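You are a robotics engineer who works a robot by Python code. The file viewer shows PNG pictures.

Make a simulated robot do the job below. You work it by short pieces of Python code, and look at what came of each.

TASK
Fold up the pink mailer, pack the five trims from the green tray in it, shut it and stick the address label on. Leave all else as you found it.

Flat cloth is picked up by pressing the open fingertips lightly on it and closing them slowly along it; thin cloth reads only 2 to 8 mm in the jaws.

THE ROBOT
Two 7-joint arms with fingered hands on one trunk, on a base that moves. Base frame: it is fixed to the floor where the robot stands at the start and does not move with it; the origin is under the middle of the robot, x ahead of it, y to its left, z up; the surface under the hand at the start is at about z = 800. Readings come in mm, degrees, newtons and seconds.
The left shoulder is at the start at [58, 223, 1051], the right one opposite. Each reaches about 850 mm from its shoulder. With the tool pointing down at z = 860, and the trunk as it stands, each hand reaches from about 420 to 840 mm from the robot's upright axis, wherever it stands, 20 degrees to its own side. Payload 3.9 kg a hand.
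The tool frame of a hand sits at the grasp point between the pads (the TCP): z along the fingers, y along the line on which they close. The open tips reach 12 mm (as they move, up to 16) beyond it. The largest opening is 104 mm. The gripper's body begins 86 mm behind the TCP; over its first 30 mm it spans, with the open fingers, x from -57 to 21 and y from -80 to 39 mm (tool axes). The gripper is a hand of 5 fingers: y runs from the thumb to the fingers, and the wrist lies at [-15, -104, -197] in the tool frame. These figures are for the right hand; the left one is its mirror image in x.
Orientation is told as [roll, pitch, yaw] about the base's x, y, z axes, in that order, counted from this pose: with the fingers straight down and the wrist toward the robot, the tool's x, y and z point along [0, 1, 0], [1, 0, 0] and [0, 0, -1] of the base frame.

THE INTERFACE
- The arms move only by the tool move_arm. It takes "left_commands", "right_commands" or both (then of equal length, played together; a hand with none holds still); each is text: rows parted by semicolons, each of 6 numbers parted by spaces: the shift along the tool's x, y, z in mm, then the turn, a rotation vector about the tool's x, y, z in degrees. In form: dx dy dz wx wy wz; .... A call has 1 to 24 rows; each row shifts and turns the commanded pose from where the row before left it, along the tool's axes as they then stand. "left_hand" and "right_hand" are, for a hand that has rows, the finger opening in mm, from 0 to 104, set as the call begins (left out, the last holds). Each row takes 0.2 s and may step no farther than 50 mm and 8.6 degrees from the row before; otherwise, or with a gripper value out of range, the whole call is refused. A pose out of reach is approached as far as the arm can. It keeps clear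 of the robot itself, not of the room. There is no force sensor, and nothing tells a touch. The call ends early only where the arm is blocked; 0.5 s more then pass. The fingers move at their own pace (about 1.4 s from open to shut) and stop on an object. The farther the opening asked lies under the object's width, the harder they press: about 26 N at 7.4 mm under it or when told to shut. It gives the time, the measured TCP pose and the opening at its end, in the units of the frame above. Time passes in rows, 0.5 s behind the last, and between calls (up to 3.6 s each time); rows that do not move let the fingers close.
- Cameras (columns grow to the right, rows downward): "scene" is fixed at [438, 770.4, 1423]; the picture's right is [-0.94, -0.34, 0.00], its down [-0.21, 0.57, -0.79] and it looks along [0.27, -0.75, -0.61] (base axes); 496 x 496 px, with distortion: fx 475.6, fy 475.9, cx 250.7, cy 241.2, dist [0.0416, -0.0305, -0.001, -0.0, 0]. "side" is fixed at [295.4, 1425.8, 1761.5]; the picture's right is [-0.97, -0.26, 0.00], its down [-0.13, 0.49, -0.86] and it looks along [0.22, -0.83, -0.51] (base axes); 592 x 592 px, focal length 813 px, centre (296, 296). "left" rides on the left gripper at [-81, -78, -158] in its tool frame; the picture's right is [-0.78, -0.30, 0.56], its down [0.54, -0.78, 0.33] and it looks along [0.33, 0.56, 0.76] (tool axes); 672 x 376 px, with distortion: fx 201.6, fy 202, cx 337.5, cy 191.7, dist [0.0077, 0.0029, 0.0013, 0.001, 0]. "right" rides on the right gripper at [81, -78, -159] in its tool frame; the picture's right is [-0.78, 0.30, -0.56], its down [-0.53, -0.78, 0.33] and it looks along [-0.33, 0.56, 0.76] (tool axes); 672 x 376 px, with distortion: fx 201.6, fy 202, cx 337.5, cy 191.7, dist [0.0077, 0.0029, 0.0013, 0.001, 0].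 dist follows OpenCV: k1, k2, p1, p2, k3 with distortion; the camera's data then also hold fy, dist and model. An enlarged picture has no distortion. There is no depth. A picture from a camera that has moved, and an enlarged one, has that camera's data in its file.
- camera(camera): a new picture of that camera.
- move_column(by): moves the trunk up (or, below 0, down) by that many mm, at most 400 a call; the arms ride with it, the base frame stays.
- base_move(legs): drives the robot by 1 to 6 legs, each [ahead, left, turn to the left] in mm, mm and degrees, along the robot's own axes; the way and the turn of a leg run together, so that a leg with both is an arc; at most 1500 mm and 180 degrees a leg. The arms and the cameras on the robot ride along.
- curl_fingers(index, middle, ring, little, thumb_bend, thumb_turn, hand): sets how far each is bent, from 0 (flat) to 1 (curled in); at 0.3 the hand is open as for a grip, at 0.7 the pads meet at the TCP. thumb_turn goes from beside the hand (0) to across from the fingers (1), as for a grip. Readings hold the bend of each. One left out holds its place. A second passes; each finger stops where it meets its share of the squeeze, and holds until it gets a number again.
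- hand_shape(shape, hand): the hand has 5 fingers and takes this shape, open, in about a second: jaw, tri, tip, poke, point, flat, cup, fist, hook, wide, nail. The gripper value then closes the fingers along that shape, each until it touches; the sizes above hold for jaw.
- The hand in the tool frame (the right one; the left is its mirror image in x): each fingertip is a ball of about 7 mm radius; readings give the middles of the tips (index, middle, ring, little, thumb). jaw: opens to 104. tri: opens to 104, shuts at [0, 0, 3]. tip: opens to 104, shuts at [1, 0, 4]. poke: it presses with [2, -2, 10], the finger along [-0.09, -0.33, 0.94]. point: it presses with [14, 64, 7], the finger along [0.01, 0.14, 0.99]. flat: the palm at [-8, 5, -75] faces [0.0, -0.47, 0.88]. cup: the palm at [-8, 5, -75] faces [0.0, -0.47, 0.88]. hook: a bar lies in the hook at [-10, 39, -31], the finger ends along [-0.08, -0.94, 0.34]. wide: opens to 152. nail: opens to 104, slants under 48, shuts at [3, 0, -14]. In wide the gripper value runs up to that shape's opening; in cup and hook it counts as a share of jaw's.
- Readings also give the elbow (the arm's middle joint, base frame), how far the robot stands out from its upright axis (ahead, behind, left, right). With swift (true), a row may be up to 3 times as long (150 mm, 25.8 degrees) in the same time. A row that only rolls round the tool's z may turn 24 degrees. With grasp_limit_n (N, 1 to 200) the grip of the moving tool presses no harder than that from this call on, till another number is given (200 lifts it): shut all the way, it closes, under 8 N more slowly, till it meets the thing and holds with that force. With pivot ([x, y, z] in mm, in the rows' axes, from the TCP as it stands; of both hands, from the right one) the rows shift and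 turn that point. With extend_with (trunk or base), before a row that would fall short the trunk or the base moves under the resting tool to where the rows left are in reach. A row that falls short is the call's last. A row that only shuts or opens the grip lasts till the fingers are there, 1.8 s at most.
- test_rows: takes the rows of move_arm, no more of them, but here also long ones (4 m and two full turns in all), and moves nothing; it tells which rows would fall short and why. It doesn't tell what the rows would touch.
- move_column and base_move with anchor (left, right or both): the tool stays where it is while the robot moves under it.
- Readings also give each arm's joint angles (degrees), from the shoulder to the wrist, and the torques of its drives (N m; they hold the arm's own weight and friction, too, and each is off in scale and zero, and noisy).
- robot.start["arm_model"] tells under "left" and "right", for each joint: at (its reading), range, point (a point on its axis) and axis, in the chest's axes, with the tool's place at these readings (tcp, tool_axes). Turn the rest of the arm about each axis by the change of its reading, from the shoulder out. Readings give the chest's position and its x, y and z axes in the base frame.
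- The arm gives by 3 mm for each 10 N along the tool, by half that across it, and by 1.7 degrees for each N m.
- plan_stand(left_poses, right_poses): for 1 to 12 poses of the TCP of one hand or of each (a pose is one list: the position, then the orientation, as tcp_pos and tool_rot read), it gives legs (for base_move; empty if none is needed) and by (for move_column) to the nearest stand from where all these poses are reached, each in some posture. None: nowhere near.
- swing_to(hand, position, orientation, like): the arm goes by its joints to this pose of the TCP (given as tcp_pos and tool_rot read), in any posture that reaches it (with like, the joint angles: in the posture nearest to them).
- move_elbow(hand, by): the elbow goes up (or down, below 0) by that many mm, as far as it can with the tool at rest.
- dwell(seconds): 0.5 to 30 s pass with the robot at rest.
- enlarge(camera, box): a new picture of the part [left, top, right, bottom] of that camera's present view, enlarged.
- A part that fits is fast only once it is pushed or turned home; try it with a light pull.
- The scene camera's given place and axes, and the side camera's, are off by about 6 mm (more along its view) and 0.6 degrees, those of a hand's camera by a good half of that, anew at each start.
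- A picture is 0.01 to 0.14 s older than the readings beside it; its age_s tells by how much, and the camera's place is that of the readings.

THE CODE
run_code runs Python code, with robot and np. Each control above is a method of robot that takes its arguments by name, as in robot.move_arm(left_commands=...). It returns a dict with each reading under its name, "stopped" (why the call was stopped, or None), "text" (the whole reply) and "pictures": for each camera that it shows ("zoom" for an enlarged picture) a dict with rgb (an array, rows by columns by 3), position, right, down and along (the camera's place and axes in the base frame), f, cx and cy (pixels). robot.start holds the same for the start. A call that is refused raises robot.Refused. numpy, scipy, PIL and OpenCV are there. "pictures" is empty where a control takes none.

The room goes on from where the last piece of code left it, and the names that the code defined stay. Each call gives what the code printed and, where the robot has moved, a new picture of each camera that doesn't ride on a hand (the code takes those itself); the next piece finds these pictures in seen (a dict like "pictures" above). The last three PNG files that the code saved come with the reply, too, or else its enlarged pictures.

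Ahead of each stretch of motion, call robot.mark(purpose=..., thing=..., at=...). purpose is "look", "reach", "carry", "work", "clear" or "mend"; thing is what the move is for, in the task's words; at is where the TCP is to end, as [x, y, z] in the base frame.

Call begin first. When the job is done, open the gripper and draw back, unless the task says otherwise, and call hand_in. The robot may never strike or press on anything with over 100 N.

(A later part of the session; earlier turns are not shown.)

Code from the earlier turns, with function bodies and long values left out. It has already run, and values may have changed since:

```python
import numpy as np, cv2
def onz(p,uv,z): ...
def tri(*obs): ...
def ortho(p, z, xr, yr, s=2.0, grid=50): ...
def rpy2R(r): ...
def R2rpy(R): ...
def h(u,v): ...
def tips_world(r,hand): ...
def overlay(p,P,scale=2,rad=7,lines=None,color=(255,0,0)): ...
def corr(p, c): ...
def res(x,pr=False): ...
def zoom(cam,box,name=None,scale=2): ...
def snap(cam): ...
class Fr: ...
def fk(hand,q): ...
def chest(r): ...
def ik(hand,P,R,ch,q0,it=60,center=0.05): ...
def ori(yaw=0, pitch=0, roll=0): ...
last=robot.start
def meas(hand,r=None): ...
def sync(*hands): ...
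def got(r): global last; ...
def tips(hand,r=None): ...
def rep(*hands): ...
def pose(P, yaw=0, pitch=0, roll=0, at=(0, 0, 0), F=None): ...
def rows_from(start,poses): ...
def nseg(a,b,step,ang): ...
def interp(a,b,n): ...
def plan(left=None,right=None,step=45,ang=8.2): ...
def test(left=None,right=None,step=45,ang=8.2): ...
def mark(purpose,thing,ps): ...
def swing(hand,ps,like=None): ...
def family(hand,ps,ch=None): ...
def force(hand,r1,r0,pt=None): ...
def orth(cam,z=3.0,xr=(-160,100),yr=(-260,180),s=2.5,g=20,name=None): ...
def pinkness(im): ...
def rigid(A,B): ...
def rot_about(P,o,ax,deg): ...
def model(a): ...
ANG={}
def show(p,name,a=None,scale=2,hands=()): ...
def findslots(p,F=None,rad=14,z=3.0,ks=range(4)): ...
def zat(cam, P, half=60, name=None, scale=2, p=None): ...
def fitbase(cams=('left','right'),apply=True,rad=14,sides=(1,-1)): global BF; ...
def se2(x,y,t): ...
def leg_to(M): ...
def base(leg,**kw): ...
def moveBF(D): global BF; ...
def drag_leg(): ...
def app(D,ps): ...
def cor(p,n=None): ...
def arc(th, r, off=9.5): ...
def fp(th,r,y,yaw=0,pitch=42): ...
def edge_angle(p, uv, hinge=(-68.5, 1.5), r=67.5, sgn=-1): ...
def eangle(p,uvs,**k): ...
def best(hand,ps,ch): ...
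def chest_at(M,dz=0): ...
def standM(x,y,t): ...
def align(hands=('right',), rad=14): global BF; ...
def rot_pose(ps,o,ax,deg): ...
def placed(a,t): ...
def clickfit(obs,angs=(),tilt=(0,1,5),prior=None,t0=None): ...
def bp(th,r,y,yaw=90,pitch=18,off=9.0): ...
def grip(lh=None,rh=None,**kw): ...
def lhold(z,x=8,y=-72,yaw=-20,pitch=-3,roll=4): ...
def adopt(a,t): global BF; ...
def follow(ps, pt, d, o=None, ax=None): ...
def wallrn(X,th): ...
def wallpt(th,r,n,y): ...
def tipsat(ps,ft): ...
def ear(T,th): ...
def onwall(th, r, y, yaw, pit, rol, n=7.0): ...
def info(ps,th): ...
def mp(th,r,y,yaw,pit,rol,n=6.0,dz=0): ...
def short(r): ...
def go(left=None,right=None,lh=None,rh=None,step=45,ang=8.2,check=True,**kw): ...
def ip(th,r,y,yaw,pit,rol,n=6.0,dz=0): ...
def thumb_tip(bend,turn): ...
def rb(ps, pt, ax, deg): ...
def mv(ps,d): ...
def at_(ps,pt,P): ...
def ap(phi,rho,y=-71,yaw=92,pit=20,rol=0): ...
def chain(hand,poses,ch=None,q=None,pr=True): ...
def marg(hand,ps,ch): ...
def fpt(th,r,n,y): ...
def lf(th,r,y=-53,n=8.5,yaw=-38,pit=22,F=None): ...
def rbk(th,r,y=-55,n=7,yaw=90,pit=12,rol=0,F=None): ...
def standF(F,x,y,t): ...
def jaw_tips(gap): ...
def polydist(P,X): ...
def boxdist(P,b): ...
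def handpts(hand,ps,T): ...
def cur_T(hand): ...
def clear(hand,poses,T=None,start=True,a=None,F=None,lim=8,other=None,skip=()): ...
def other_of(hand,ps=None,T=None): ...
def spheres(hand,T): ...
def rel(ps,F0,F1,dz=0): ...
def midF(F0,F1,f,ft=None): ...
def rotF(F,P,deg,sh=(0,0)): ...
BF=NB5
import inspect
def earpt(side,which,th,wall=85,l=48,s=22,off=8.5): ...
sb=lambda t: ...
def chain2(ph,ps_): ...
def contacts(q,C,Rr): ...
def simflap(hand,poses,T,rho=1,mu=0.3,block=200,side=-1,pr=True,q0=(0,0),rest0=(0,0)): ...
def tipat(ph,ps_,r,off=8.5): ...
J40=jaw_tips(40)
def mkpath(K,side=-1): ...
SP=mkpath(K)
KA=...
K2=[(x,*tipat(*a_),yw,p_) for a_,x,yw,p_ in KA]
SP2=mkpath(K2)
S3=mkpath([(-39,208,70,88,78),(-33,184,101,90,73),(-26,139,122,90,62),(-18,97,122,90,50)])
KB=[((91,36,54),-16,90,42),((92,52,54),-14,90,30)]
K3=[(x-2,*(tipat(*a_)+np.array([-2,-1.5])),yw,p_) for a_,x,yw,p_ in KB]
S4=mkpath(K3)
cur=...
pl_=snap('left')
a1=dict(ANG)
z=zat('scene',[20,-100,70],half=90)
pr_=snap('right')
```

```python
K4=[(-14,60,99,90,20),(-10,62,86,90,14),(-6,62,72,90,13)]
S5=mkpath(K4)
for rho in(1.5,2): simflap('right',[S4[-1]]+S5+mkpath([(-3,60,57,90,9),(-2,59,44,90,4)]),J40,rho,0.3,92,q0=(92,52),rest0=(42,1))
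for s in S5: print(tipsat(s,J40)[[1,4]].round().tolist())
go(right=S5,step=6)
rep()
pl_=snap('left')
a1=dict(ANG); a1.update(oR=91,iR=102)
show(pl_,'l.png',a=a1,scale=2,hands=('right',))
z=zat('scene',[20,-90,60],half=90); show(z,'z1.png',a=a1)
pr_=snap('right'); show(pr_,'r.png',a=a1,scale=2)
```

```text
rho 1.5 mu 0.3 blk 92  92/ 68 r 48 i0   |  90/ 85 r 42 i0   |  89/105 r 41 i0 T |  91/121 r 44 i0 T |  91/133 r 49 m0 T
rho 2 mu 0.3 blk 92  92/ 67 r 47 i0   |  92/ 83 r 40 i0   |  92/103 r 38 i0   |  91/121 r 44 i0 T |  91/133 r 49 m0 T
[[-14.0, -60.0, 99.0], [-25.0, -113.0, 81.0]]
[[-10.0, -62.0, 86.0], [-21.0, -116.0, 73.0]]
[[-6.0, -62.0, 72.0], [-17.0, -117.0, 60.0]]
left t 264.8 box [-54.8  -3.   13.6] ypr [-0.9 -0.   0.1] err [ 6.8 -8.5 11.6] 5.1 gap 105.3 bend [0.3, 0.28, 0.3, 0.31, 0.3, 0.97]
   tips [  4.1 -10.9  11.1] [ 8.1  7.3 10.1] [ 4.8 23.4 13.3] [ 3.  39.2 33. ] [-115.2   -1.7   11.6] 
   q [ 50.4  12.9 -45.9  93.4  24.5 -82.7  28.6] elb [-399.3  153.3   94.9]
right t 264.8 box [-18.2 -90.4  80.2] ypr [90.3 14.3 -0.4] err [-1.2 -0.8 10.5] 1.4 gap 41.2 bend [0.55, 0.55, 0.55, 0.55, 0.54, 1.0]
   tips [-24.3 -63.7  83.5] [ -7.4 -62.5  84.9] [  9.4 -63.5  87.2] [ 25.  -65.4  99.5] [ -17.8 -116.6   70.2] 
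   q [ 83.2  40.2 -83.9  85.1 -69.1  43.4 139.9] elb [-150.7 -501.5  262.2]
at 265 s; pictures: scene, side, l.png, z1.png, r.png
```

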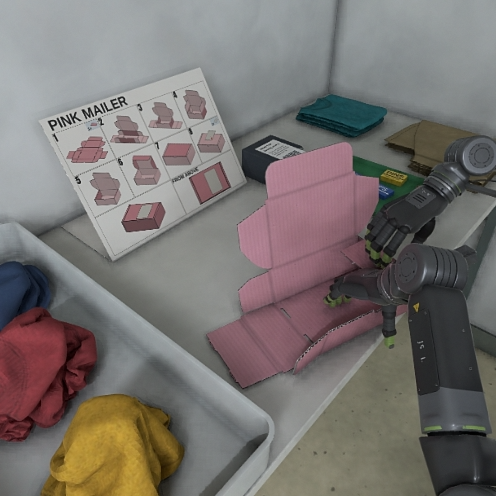

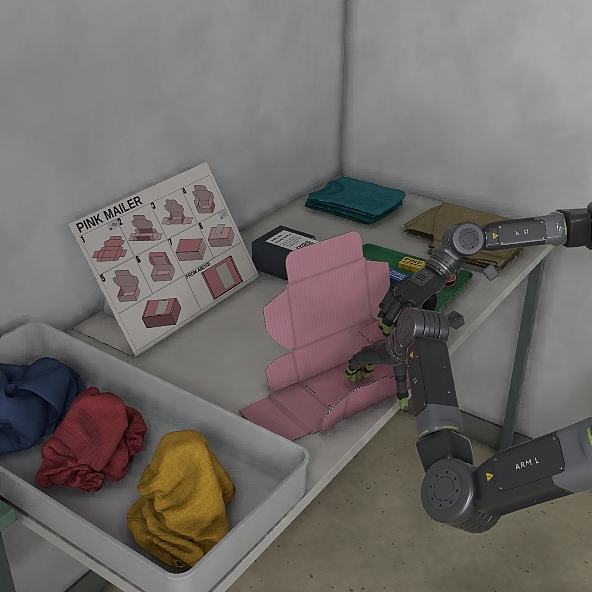

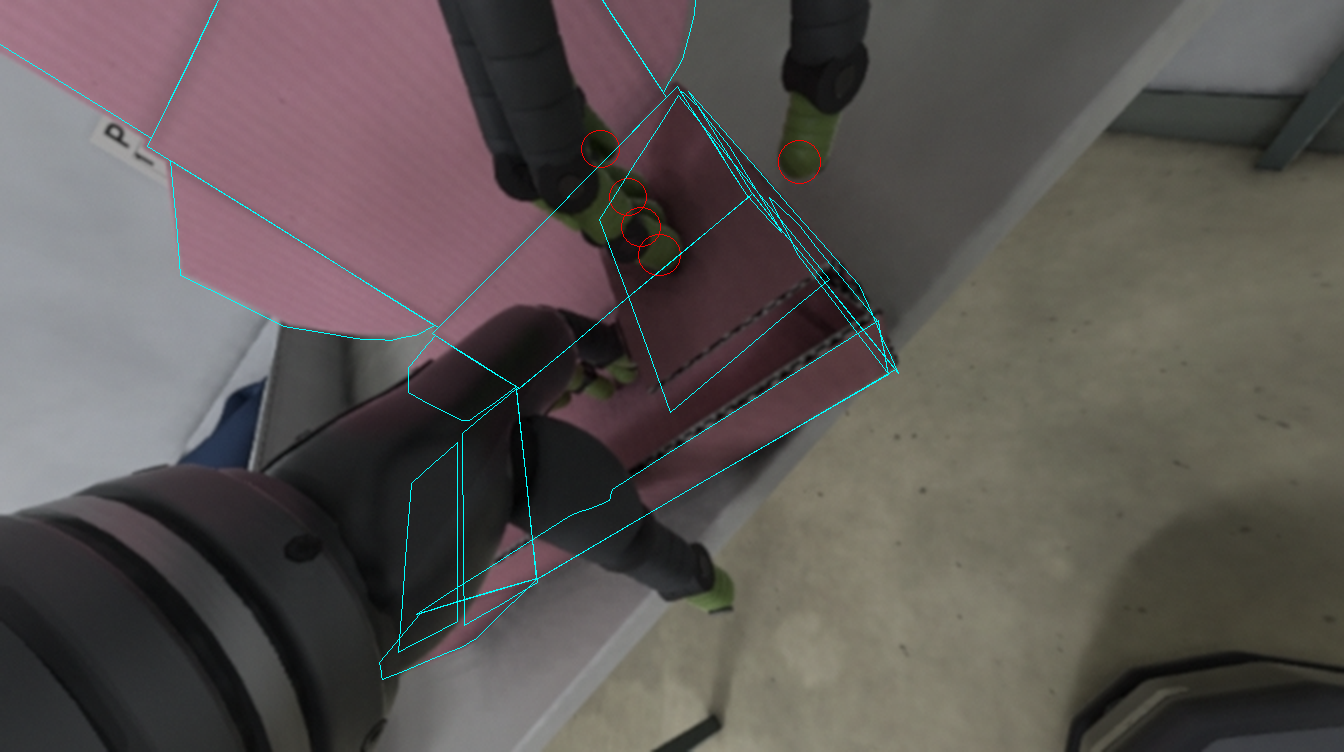

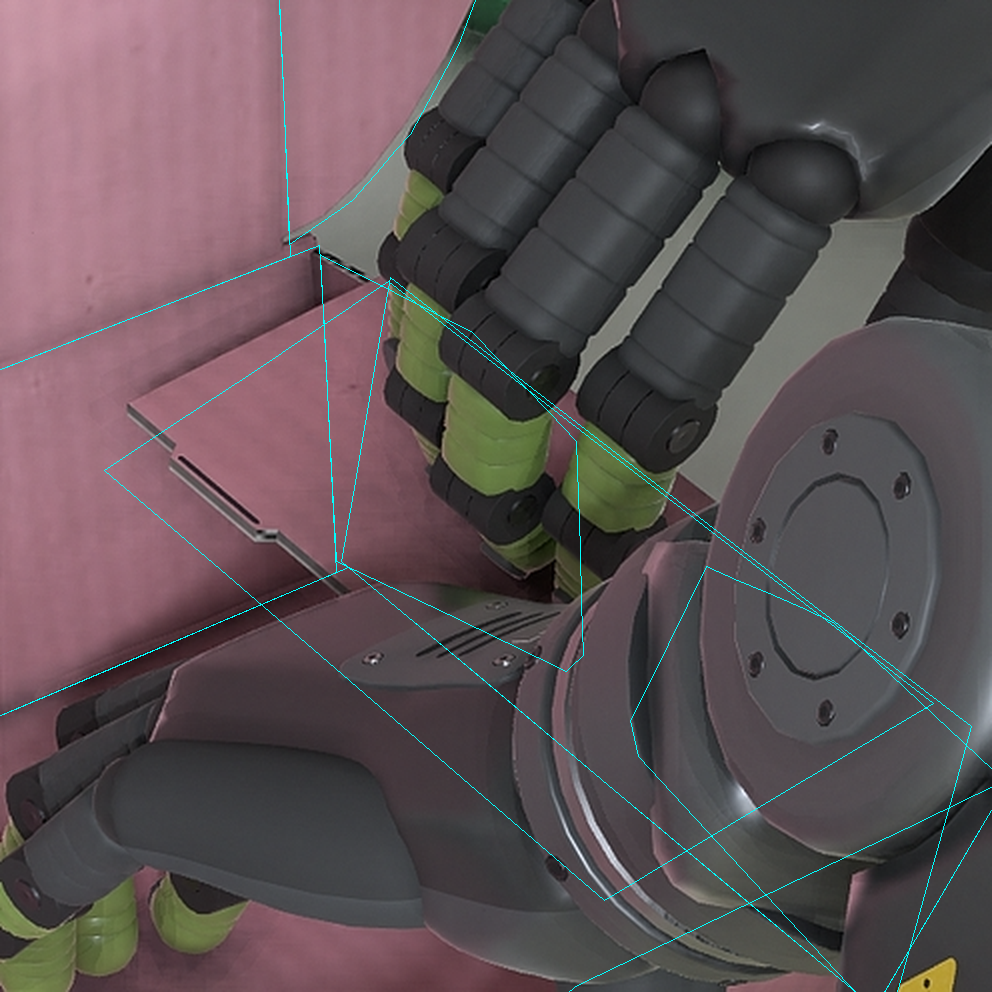

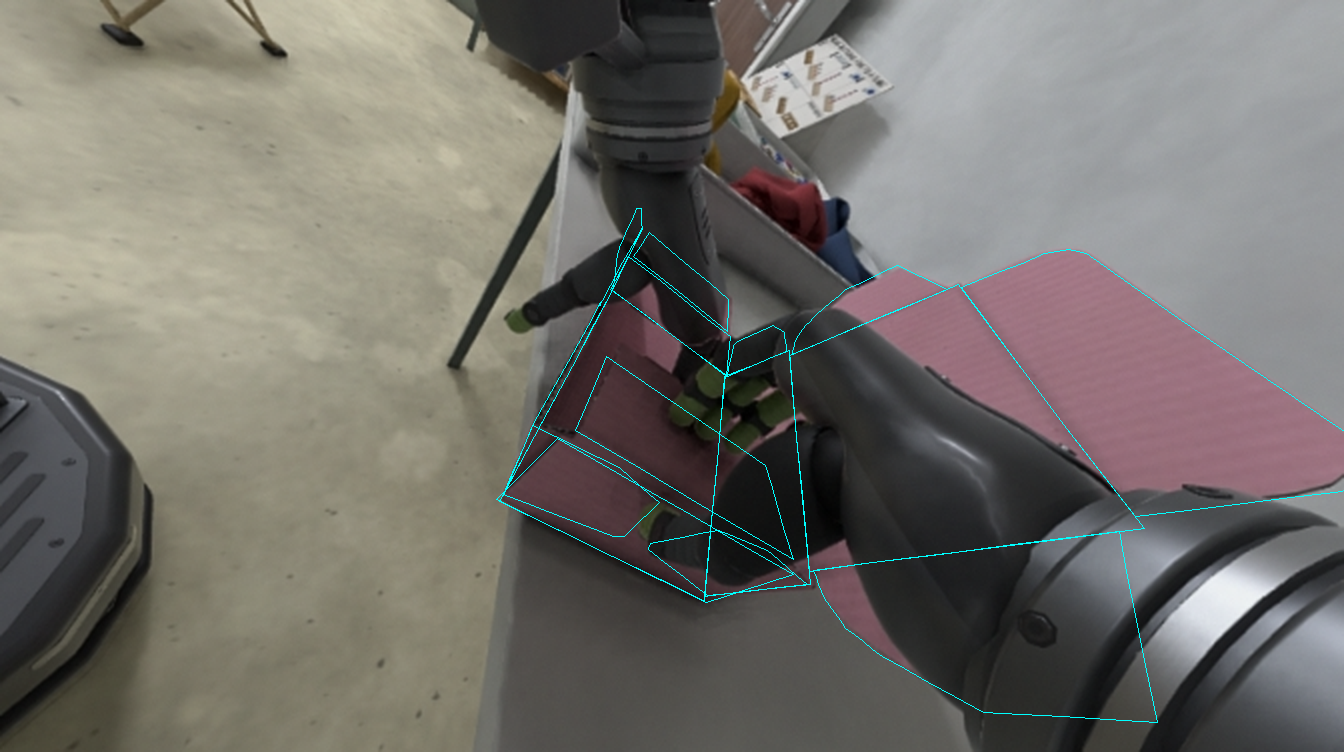

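```python
z1=zat('left',[-45,-65,70],half=50,name='z1.png')
z2=zat('right',[-40,-50,70],half=50,name='z2.png')
z3=zat('side',[10,-60,70],half=60,name='z3.png')
print(last['right_joint torques'],last['left_joint torques'])
```

```text
[10.55, 4.72, 0.74, -1.96, -1.0, 0.7, -0.33] [-4.32, 5.12, -9.75, -4.99, 3.24, -5.33, -0.09]
at 265 s; pictures: z1.png, z2.png, z3.png
```

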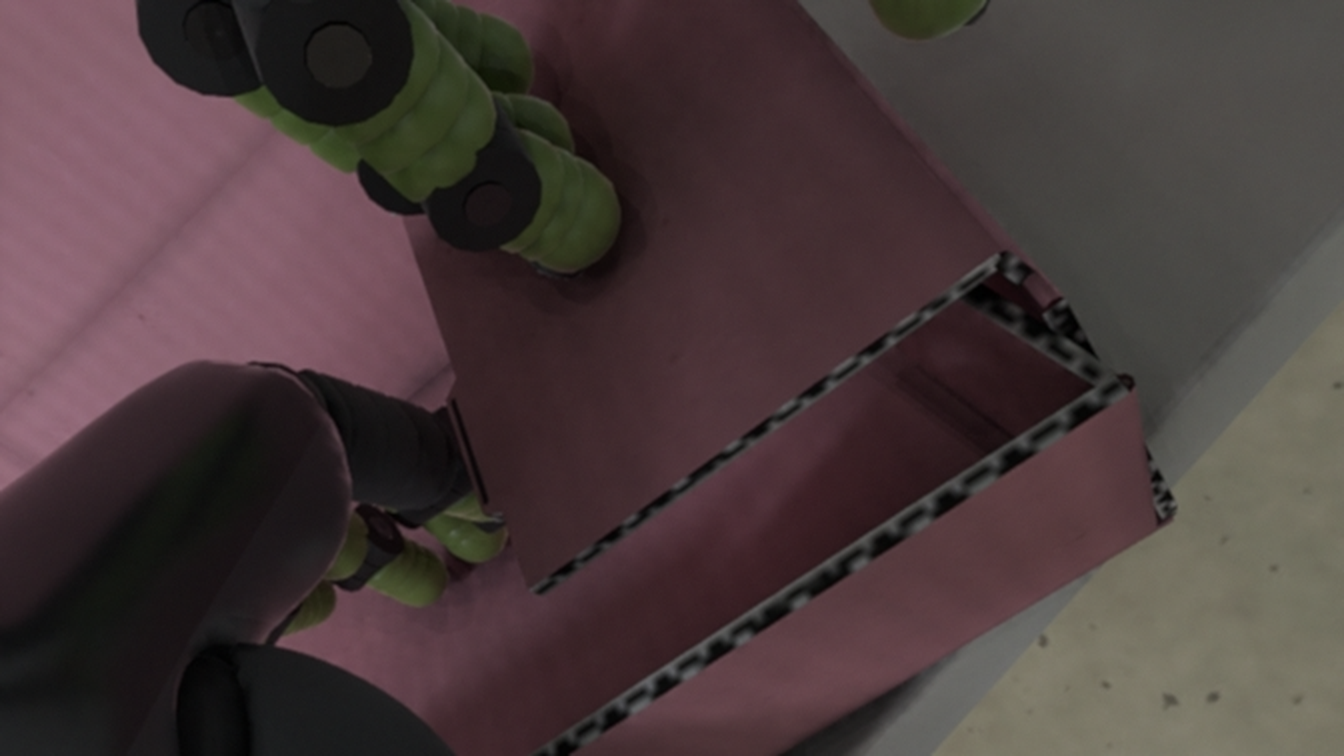

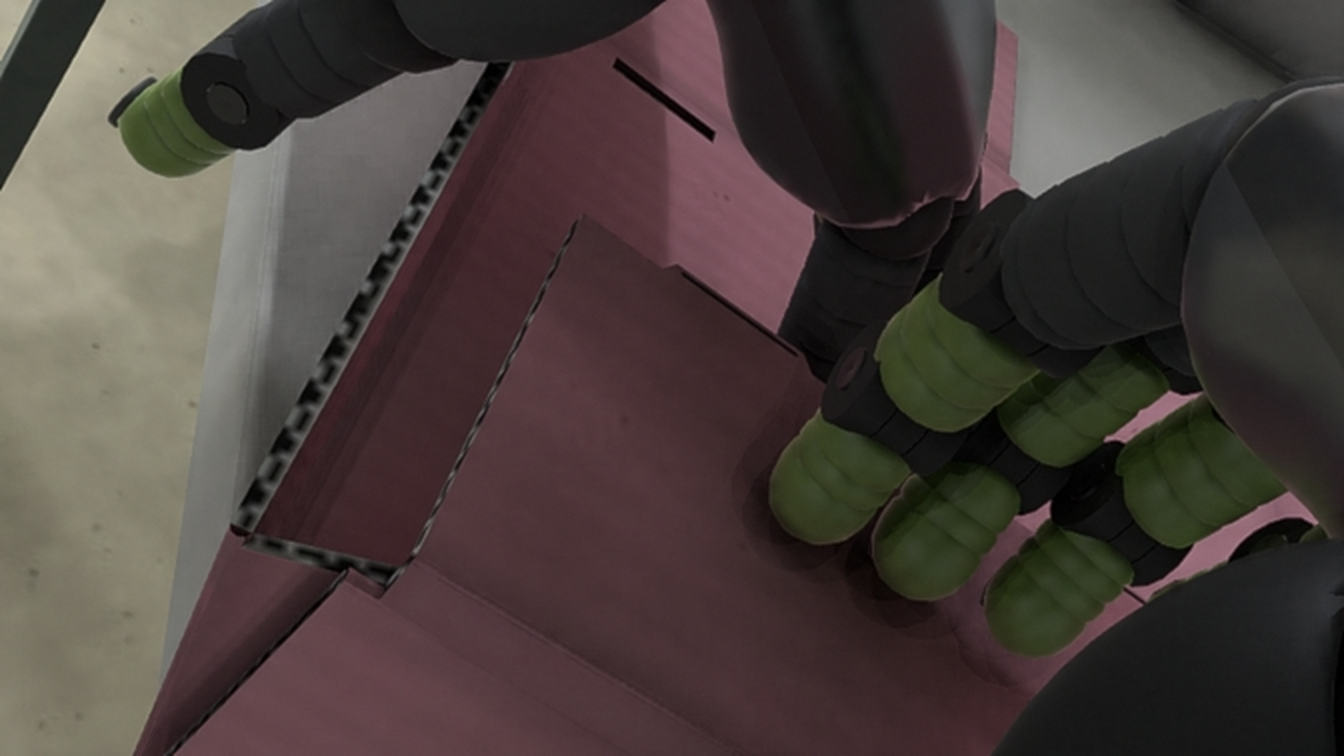

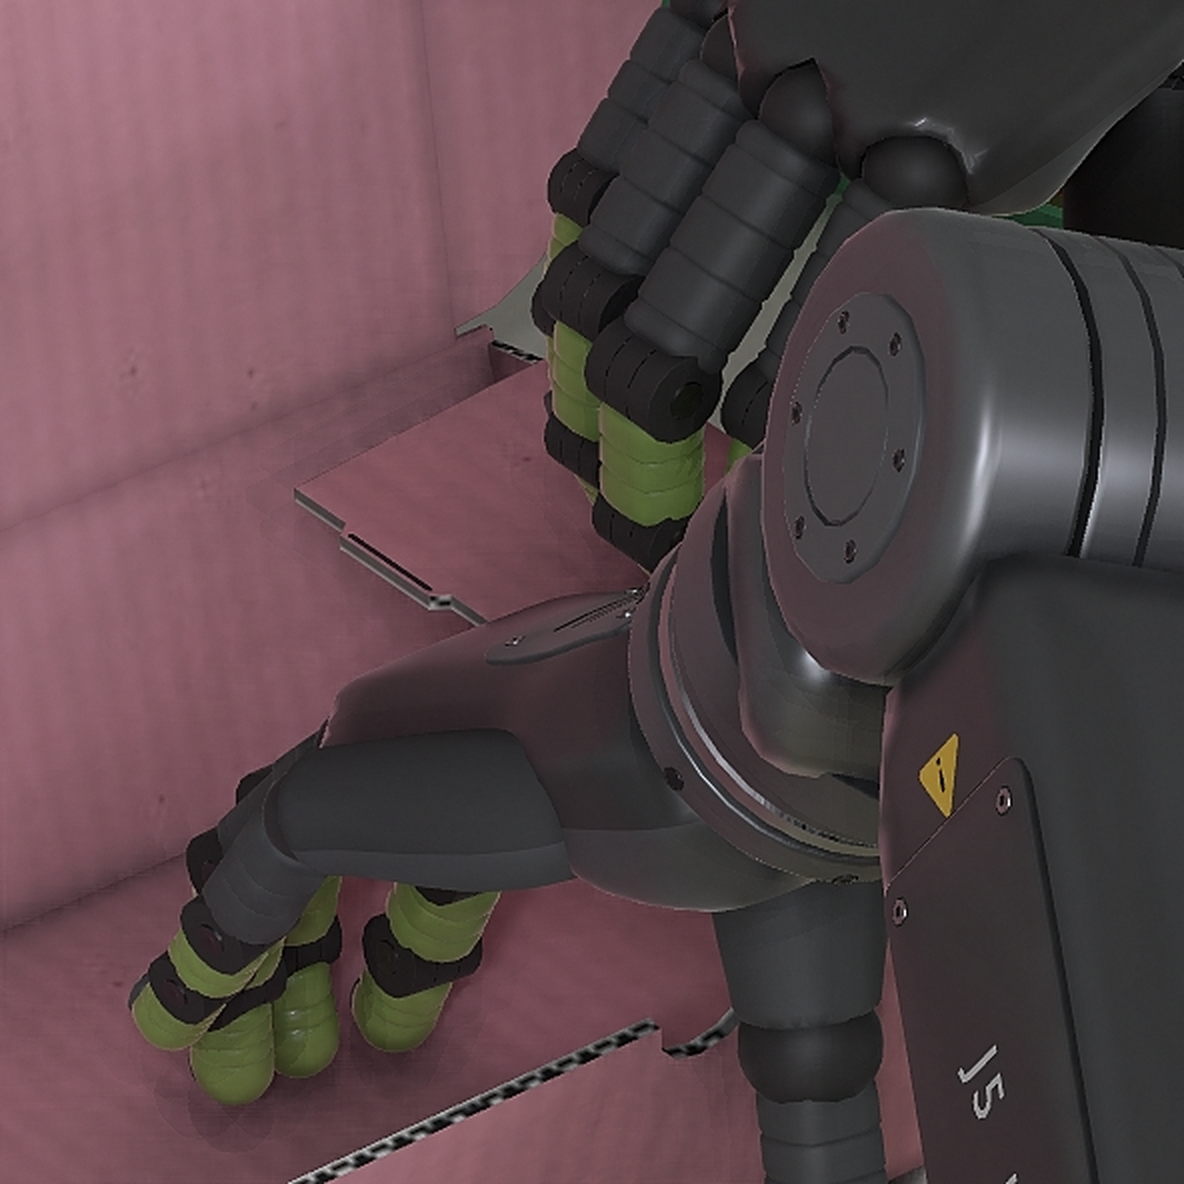

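```python
S6=mkpath([(-6,64,78,90,21),(-6,73,78,90,24)])
go(right=S6,step=3,ang=4)
rep()
pl_=snap('left')
a1=dict(ANG); a1.update(oR=88,iR=92)
show(pl_,'l.png',a=a1,scale=2,hands=('right',))
z1=zat('left',[-45,-75,70],half=50,name='z1.png')
z2=zat('right',[-40,-80,70],half=50,name='z2.png')
```

```text
left t 266.8 box [-53.4  -2.4  13.8] ypr [-0.9 -0.   0.1] err [ 8.2 -7.9 11.8] 5.1 gap 106.0 bend [0.3, 0.29, 0.3, 0.31, 0.3, 0.97]
   tips [  5.5 -10.4  11.3] [ 8.4  8.  10.6] [ 6.2 24.  13.5] [ 4.3 39.8 33.2] [-113.8   -1.2   11.8] 
   q [ 50.4  12.9 -45.9  93.5  24.5 -82.7  28.7] elb [-399.3  153.3   94.9]
right t 266.8 box [-15.7 -99.3  75.7] ypr [90.3 24.4 -0.3] err [1.3 0.4 5.2] 0.5 gap 41.2 bend [0.55, 0.53, 0.55, 0.55, 0.54, 1.0]
   tips [-21.9 -73.6  83.6] [ -4.5 -70.6  83.8] [ 11.8 -74.   87.3] [ 27.5 -78.   99. ] [ -15.4 -123.3   61.3] 
   q [ 74.1  44.1 -76.2  86.2 -60.5  39.  126.8] elb [-169.  -528.7  229.4]
at 267 s; pictures: scene, side, l.png, z1.png, z2.png
```

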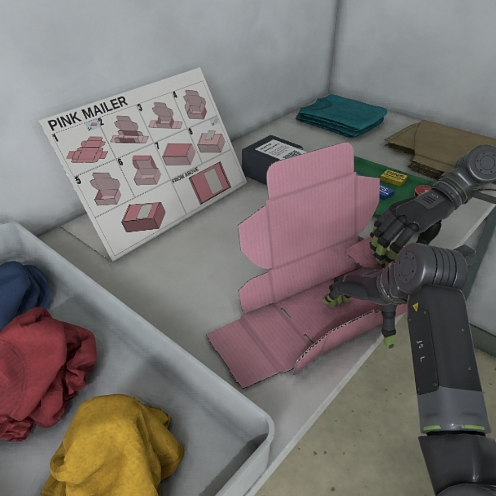

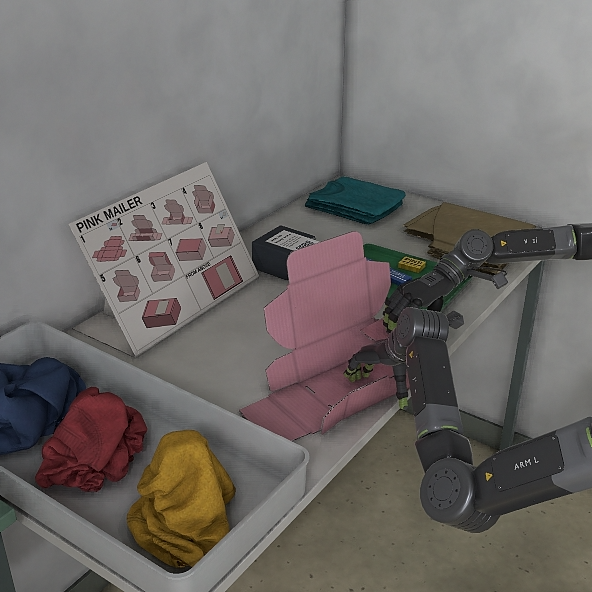

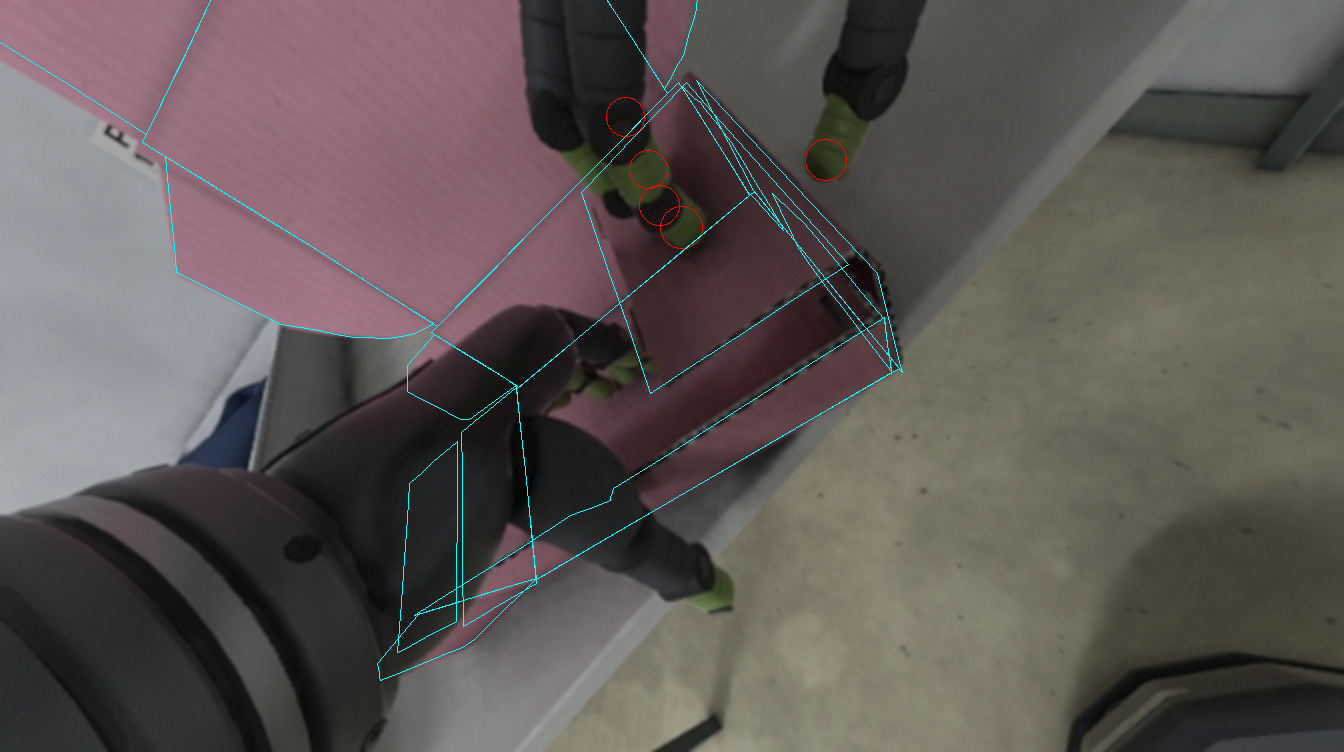

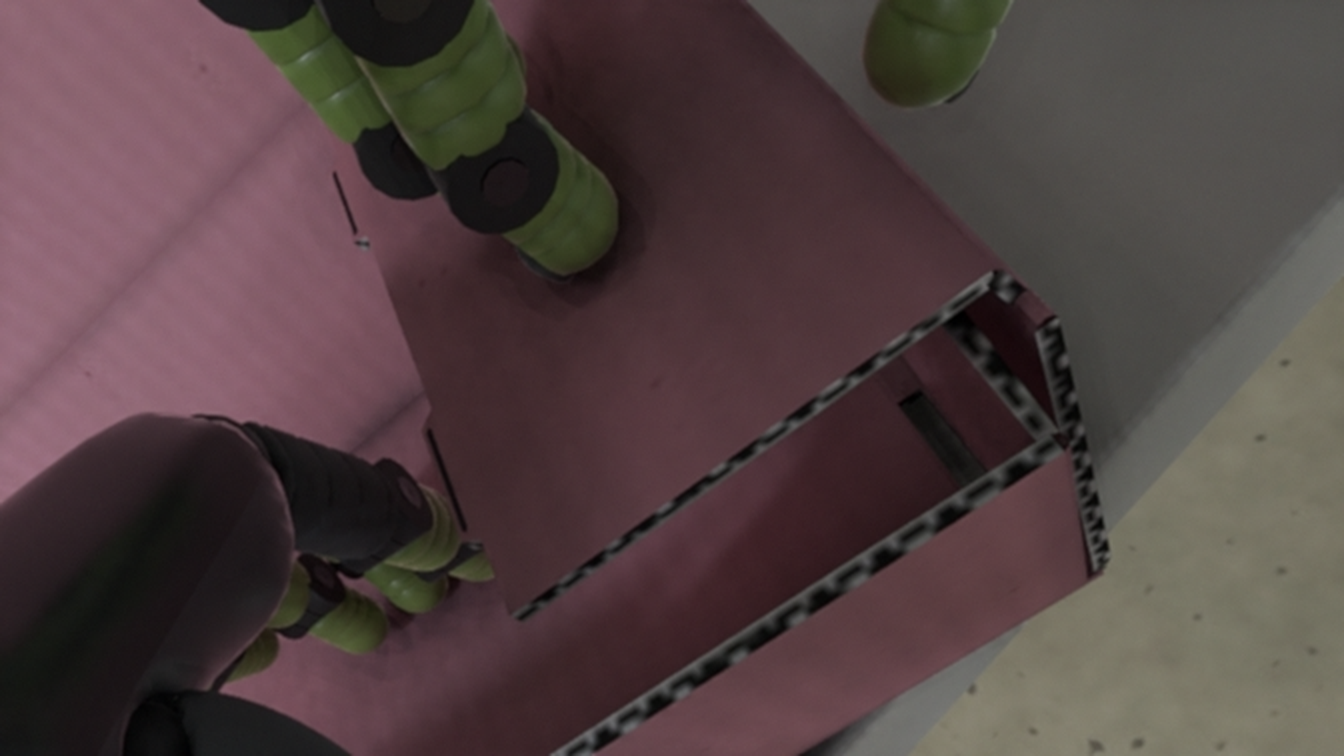

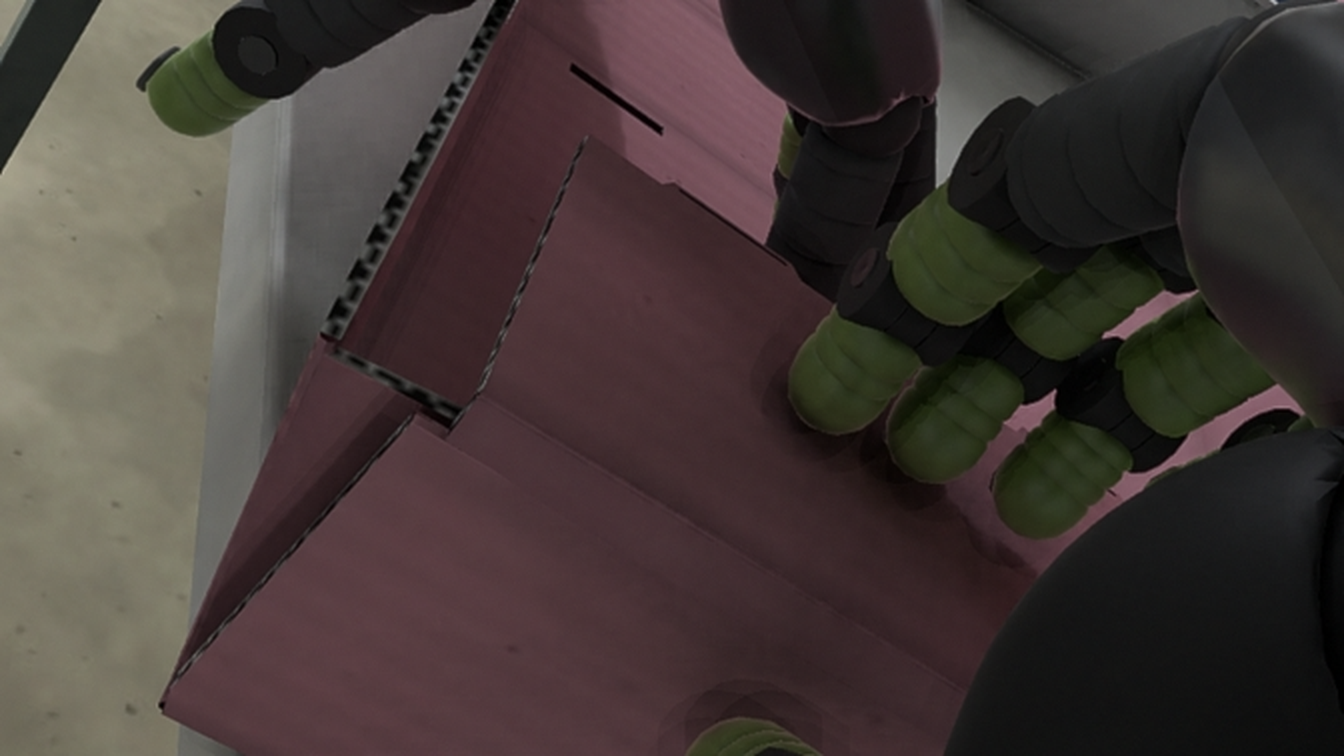

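```python
S7=mkpath([(-6,72,70,90,22),(-5,70,60,90,20)])
go(right=S7,step=4,ang=4)
rep()
pl_=snap('left')
a1=dict(ANG); a1.update(oR=87,iR=122)
show(pl_,'l.png',a=a1,scale=2,hands=('right',))
z1=zat('left',[-45,-80,60],half=50,name='z1.png')
z2=zat('right',[-40,-85,60],half=50,name='z2.png')
```

```text
left t 268.2 box [-55.6  -2.5  14.3] ypr [-1.  -0.1  0.1] err [ 5.9 -8.1 12.3] 5.0 gap 106.0 bend [0.3, 0.29, 0.3, 0.31, 0.3, 0.97]
   tips [  3.2 -10.6  11.7] [ 7.4  7.7 10.7] [ 4.  23.8 13.9] [ 2.2 39.6 33.6] [-116.    -1.2   12.4] 
   q [ 50.4  12.8 -45.9  93.2  24.6 -82.7  28.5] elb [-399.3  153.3   94.9]
right t 268.2 box [-15.1 -96.6  73.2] ypr [90.7 21.9 -1.1] err [ 0.9  0.6 18.8] 2.2 gap 41.0 bend [0.54, 0.54, 0.55, 0.55, 0.54, 1.0]
   tips [-20.6 -69.7  79.1] [ -4.6 -69.3  82. ] [ 12.2 -70.7  84. ] [ 27.7 -74.2  96.1] [ -14.5 -121.2   59.9] 
   q [ 75.9  43.  -78.3  85.5 -63.   39.3 129.3] elb [-163.5 -519.4  236.2]
at 268 s; pictures: scene, side, l.png, z1.png, z2.png
```

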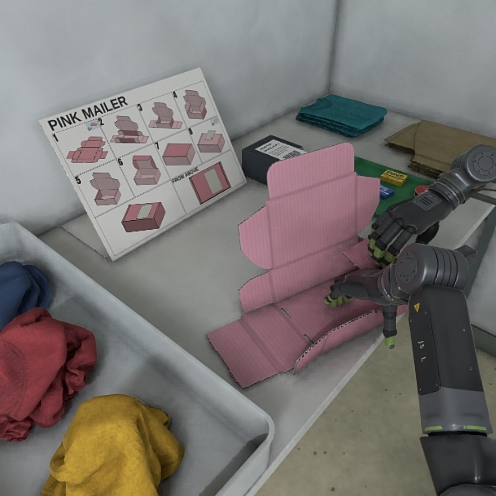

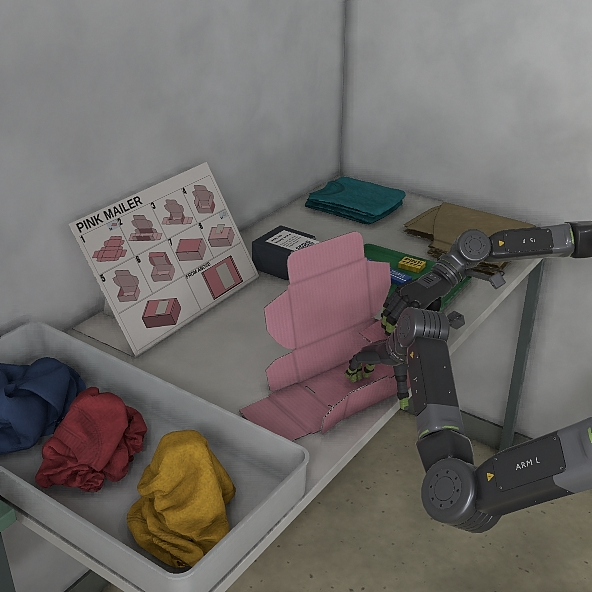

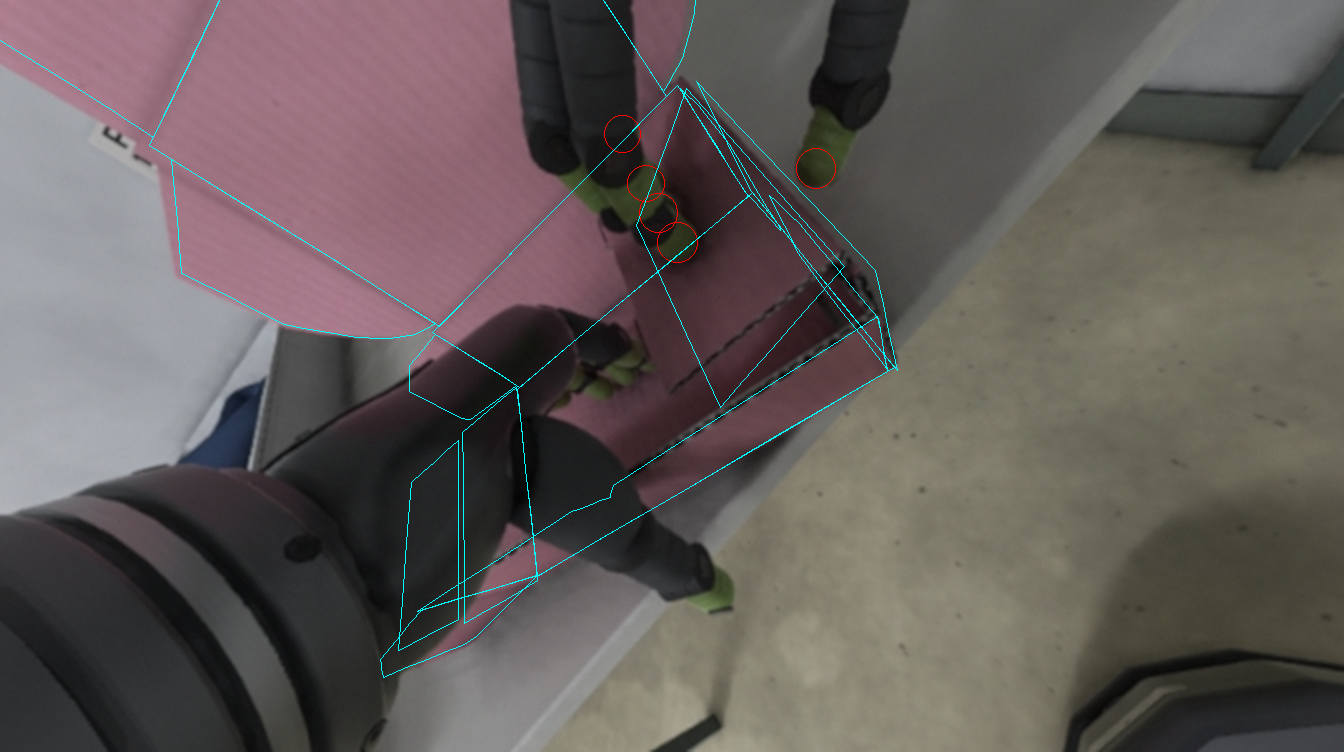

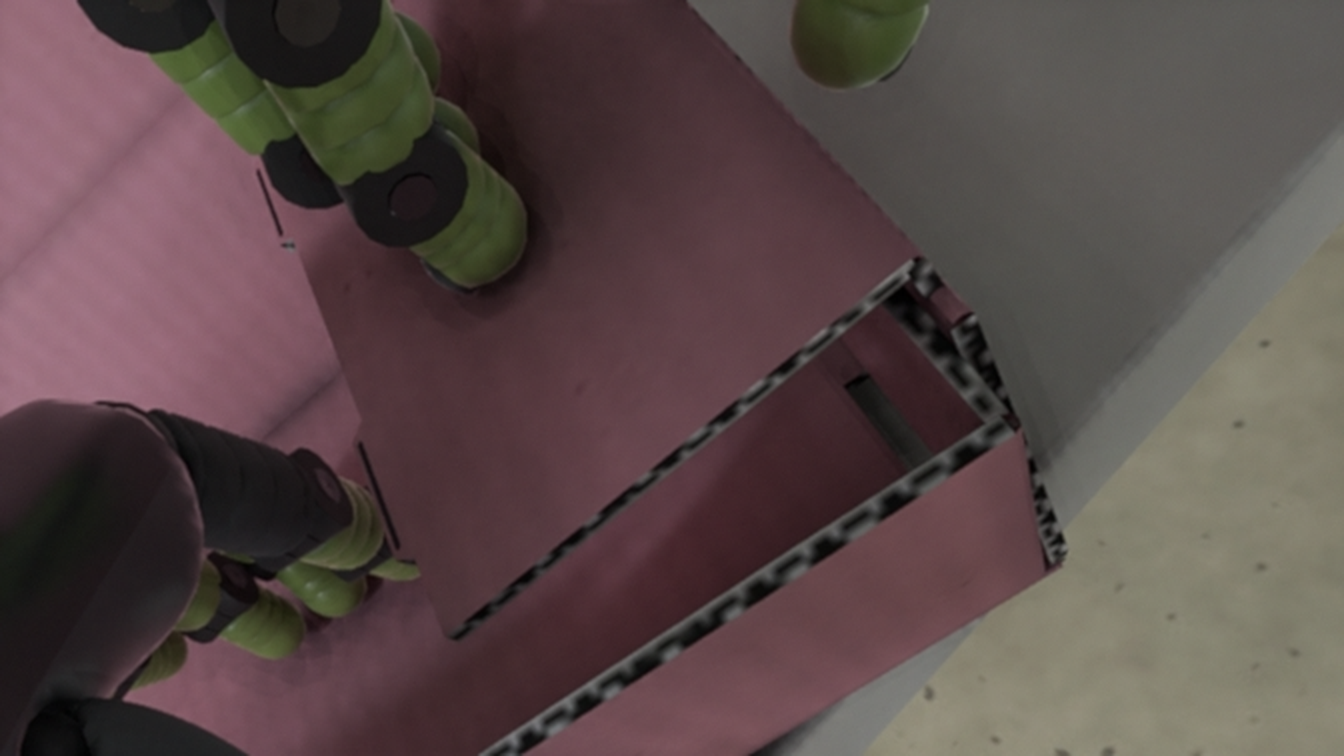

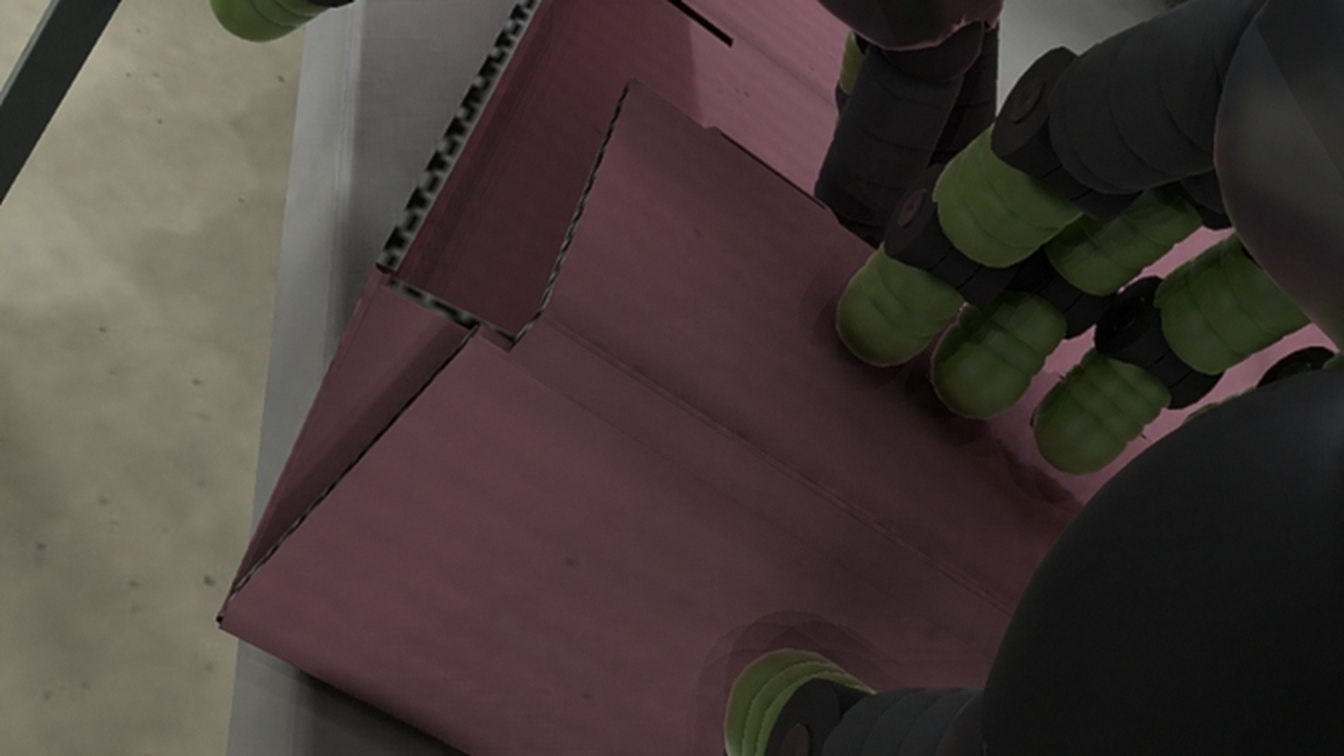

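```python
z1=zat('scene',[66,-98,66],half=25,name='z1.png')
z2=zat('left',[-68,-102,66],half=18,name='z2.png')
z3=zat('right',[-68,-102,66],half=18,name='z3.png')
print(last['right_joint torques'],last['left_joint torques'])
```

```text
[3.84, 5.26, -2.91, -2.56, -1.58, 2.25, -0.39] [-4.35, 5.22, -9.6, -4.75, 3.14, -5.46, -0.08]
at 268 s; pictures: z1.png, z2.png, z3.png
```

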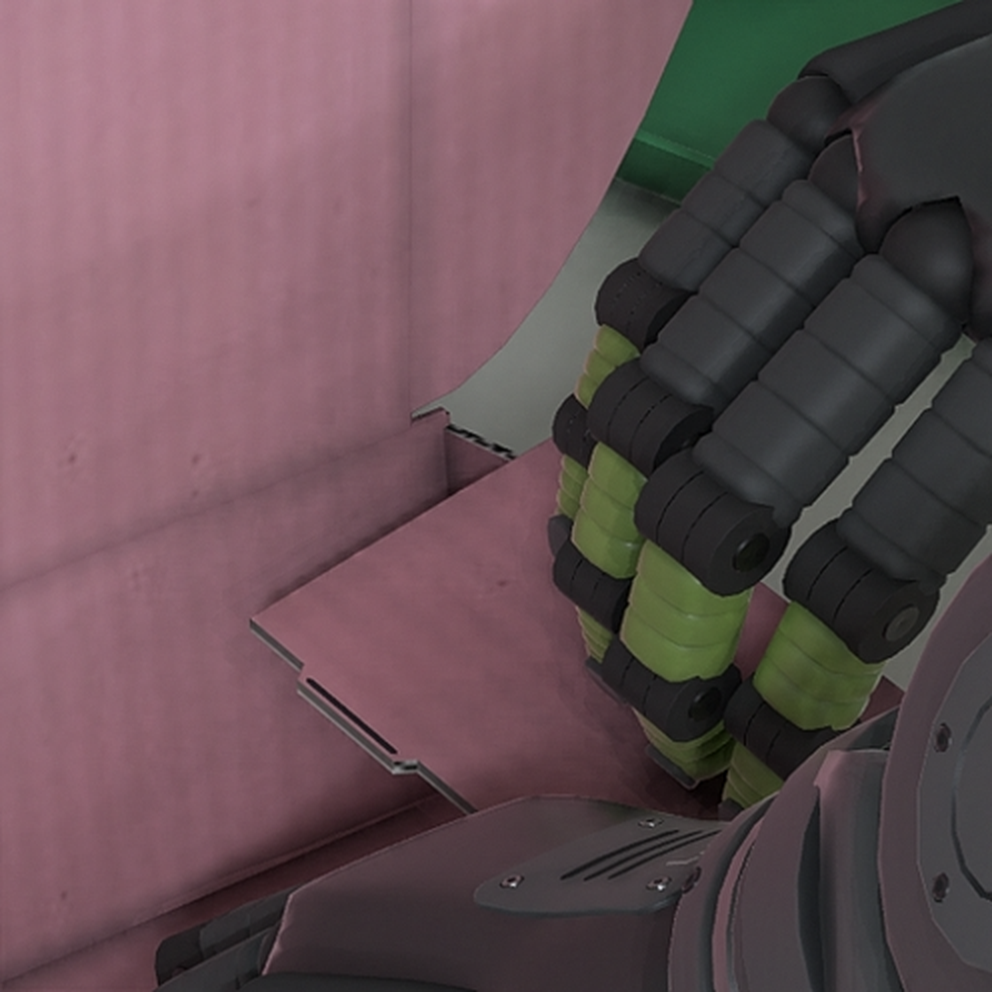

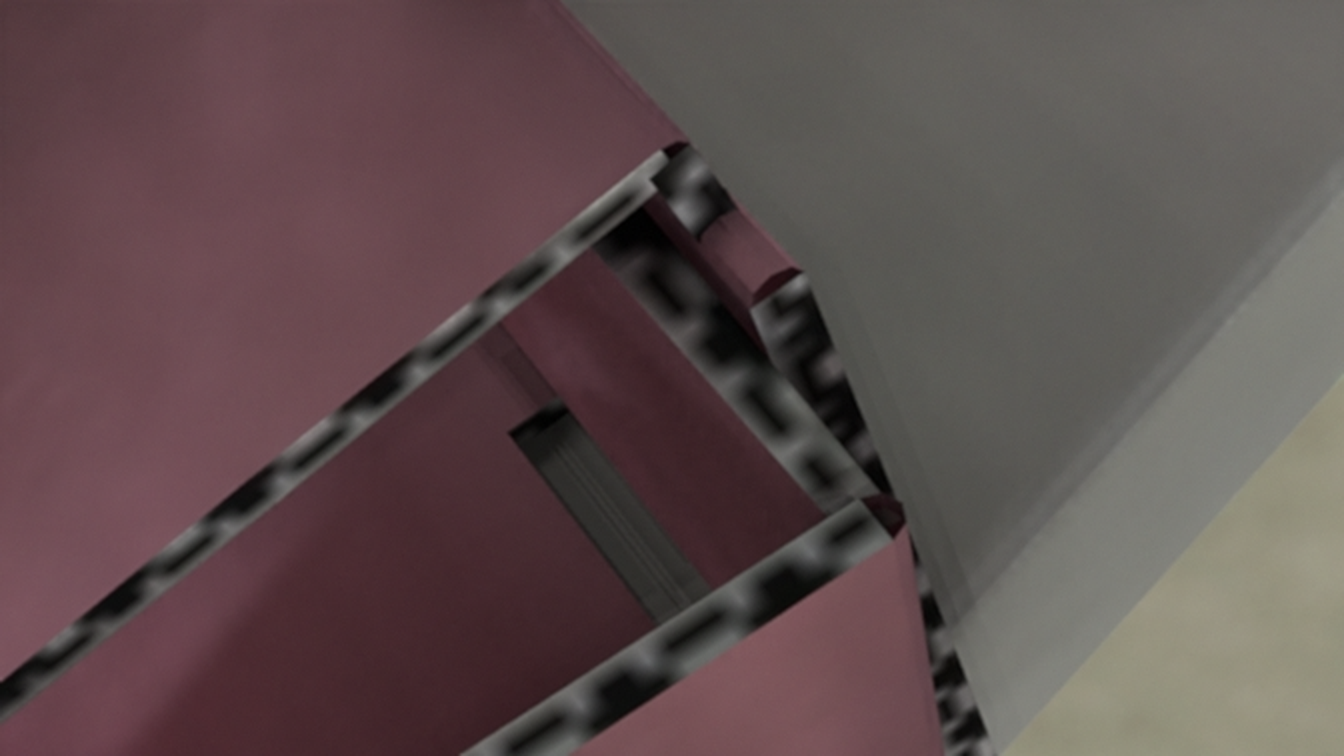

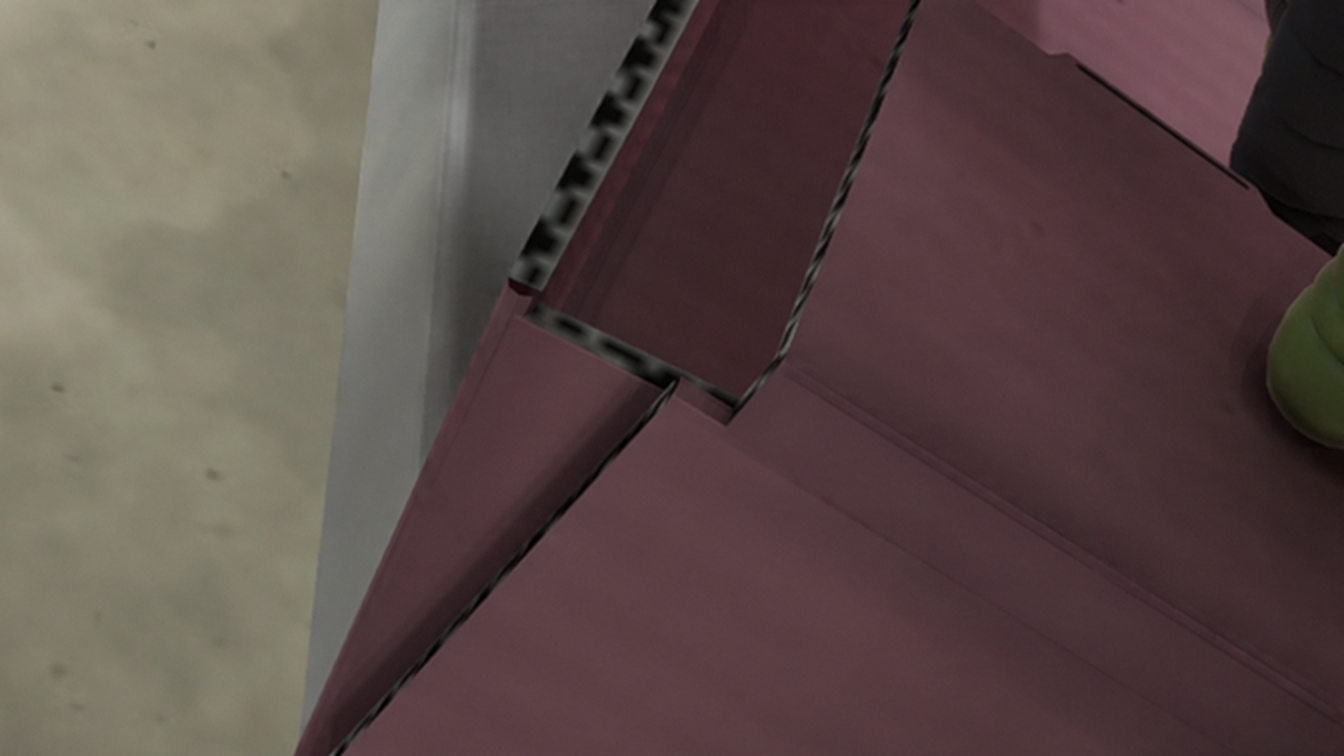

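```python
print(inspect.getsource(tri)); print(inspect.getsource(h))
def tr2(a,b): 
    r_=tri([z2,z3],[h(*a),h(*b)]) if 'uvs' in inspect.signature(tri).parameters else None
    return r_
```

```text
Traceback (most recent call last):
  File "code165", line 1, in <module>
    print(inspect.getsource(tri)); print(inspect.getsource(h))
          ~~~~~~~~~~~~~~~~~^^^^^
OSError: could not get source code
at 268 s; pictures: none, as the robot has not moved
```

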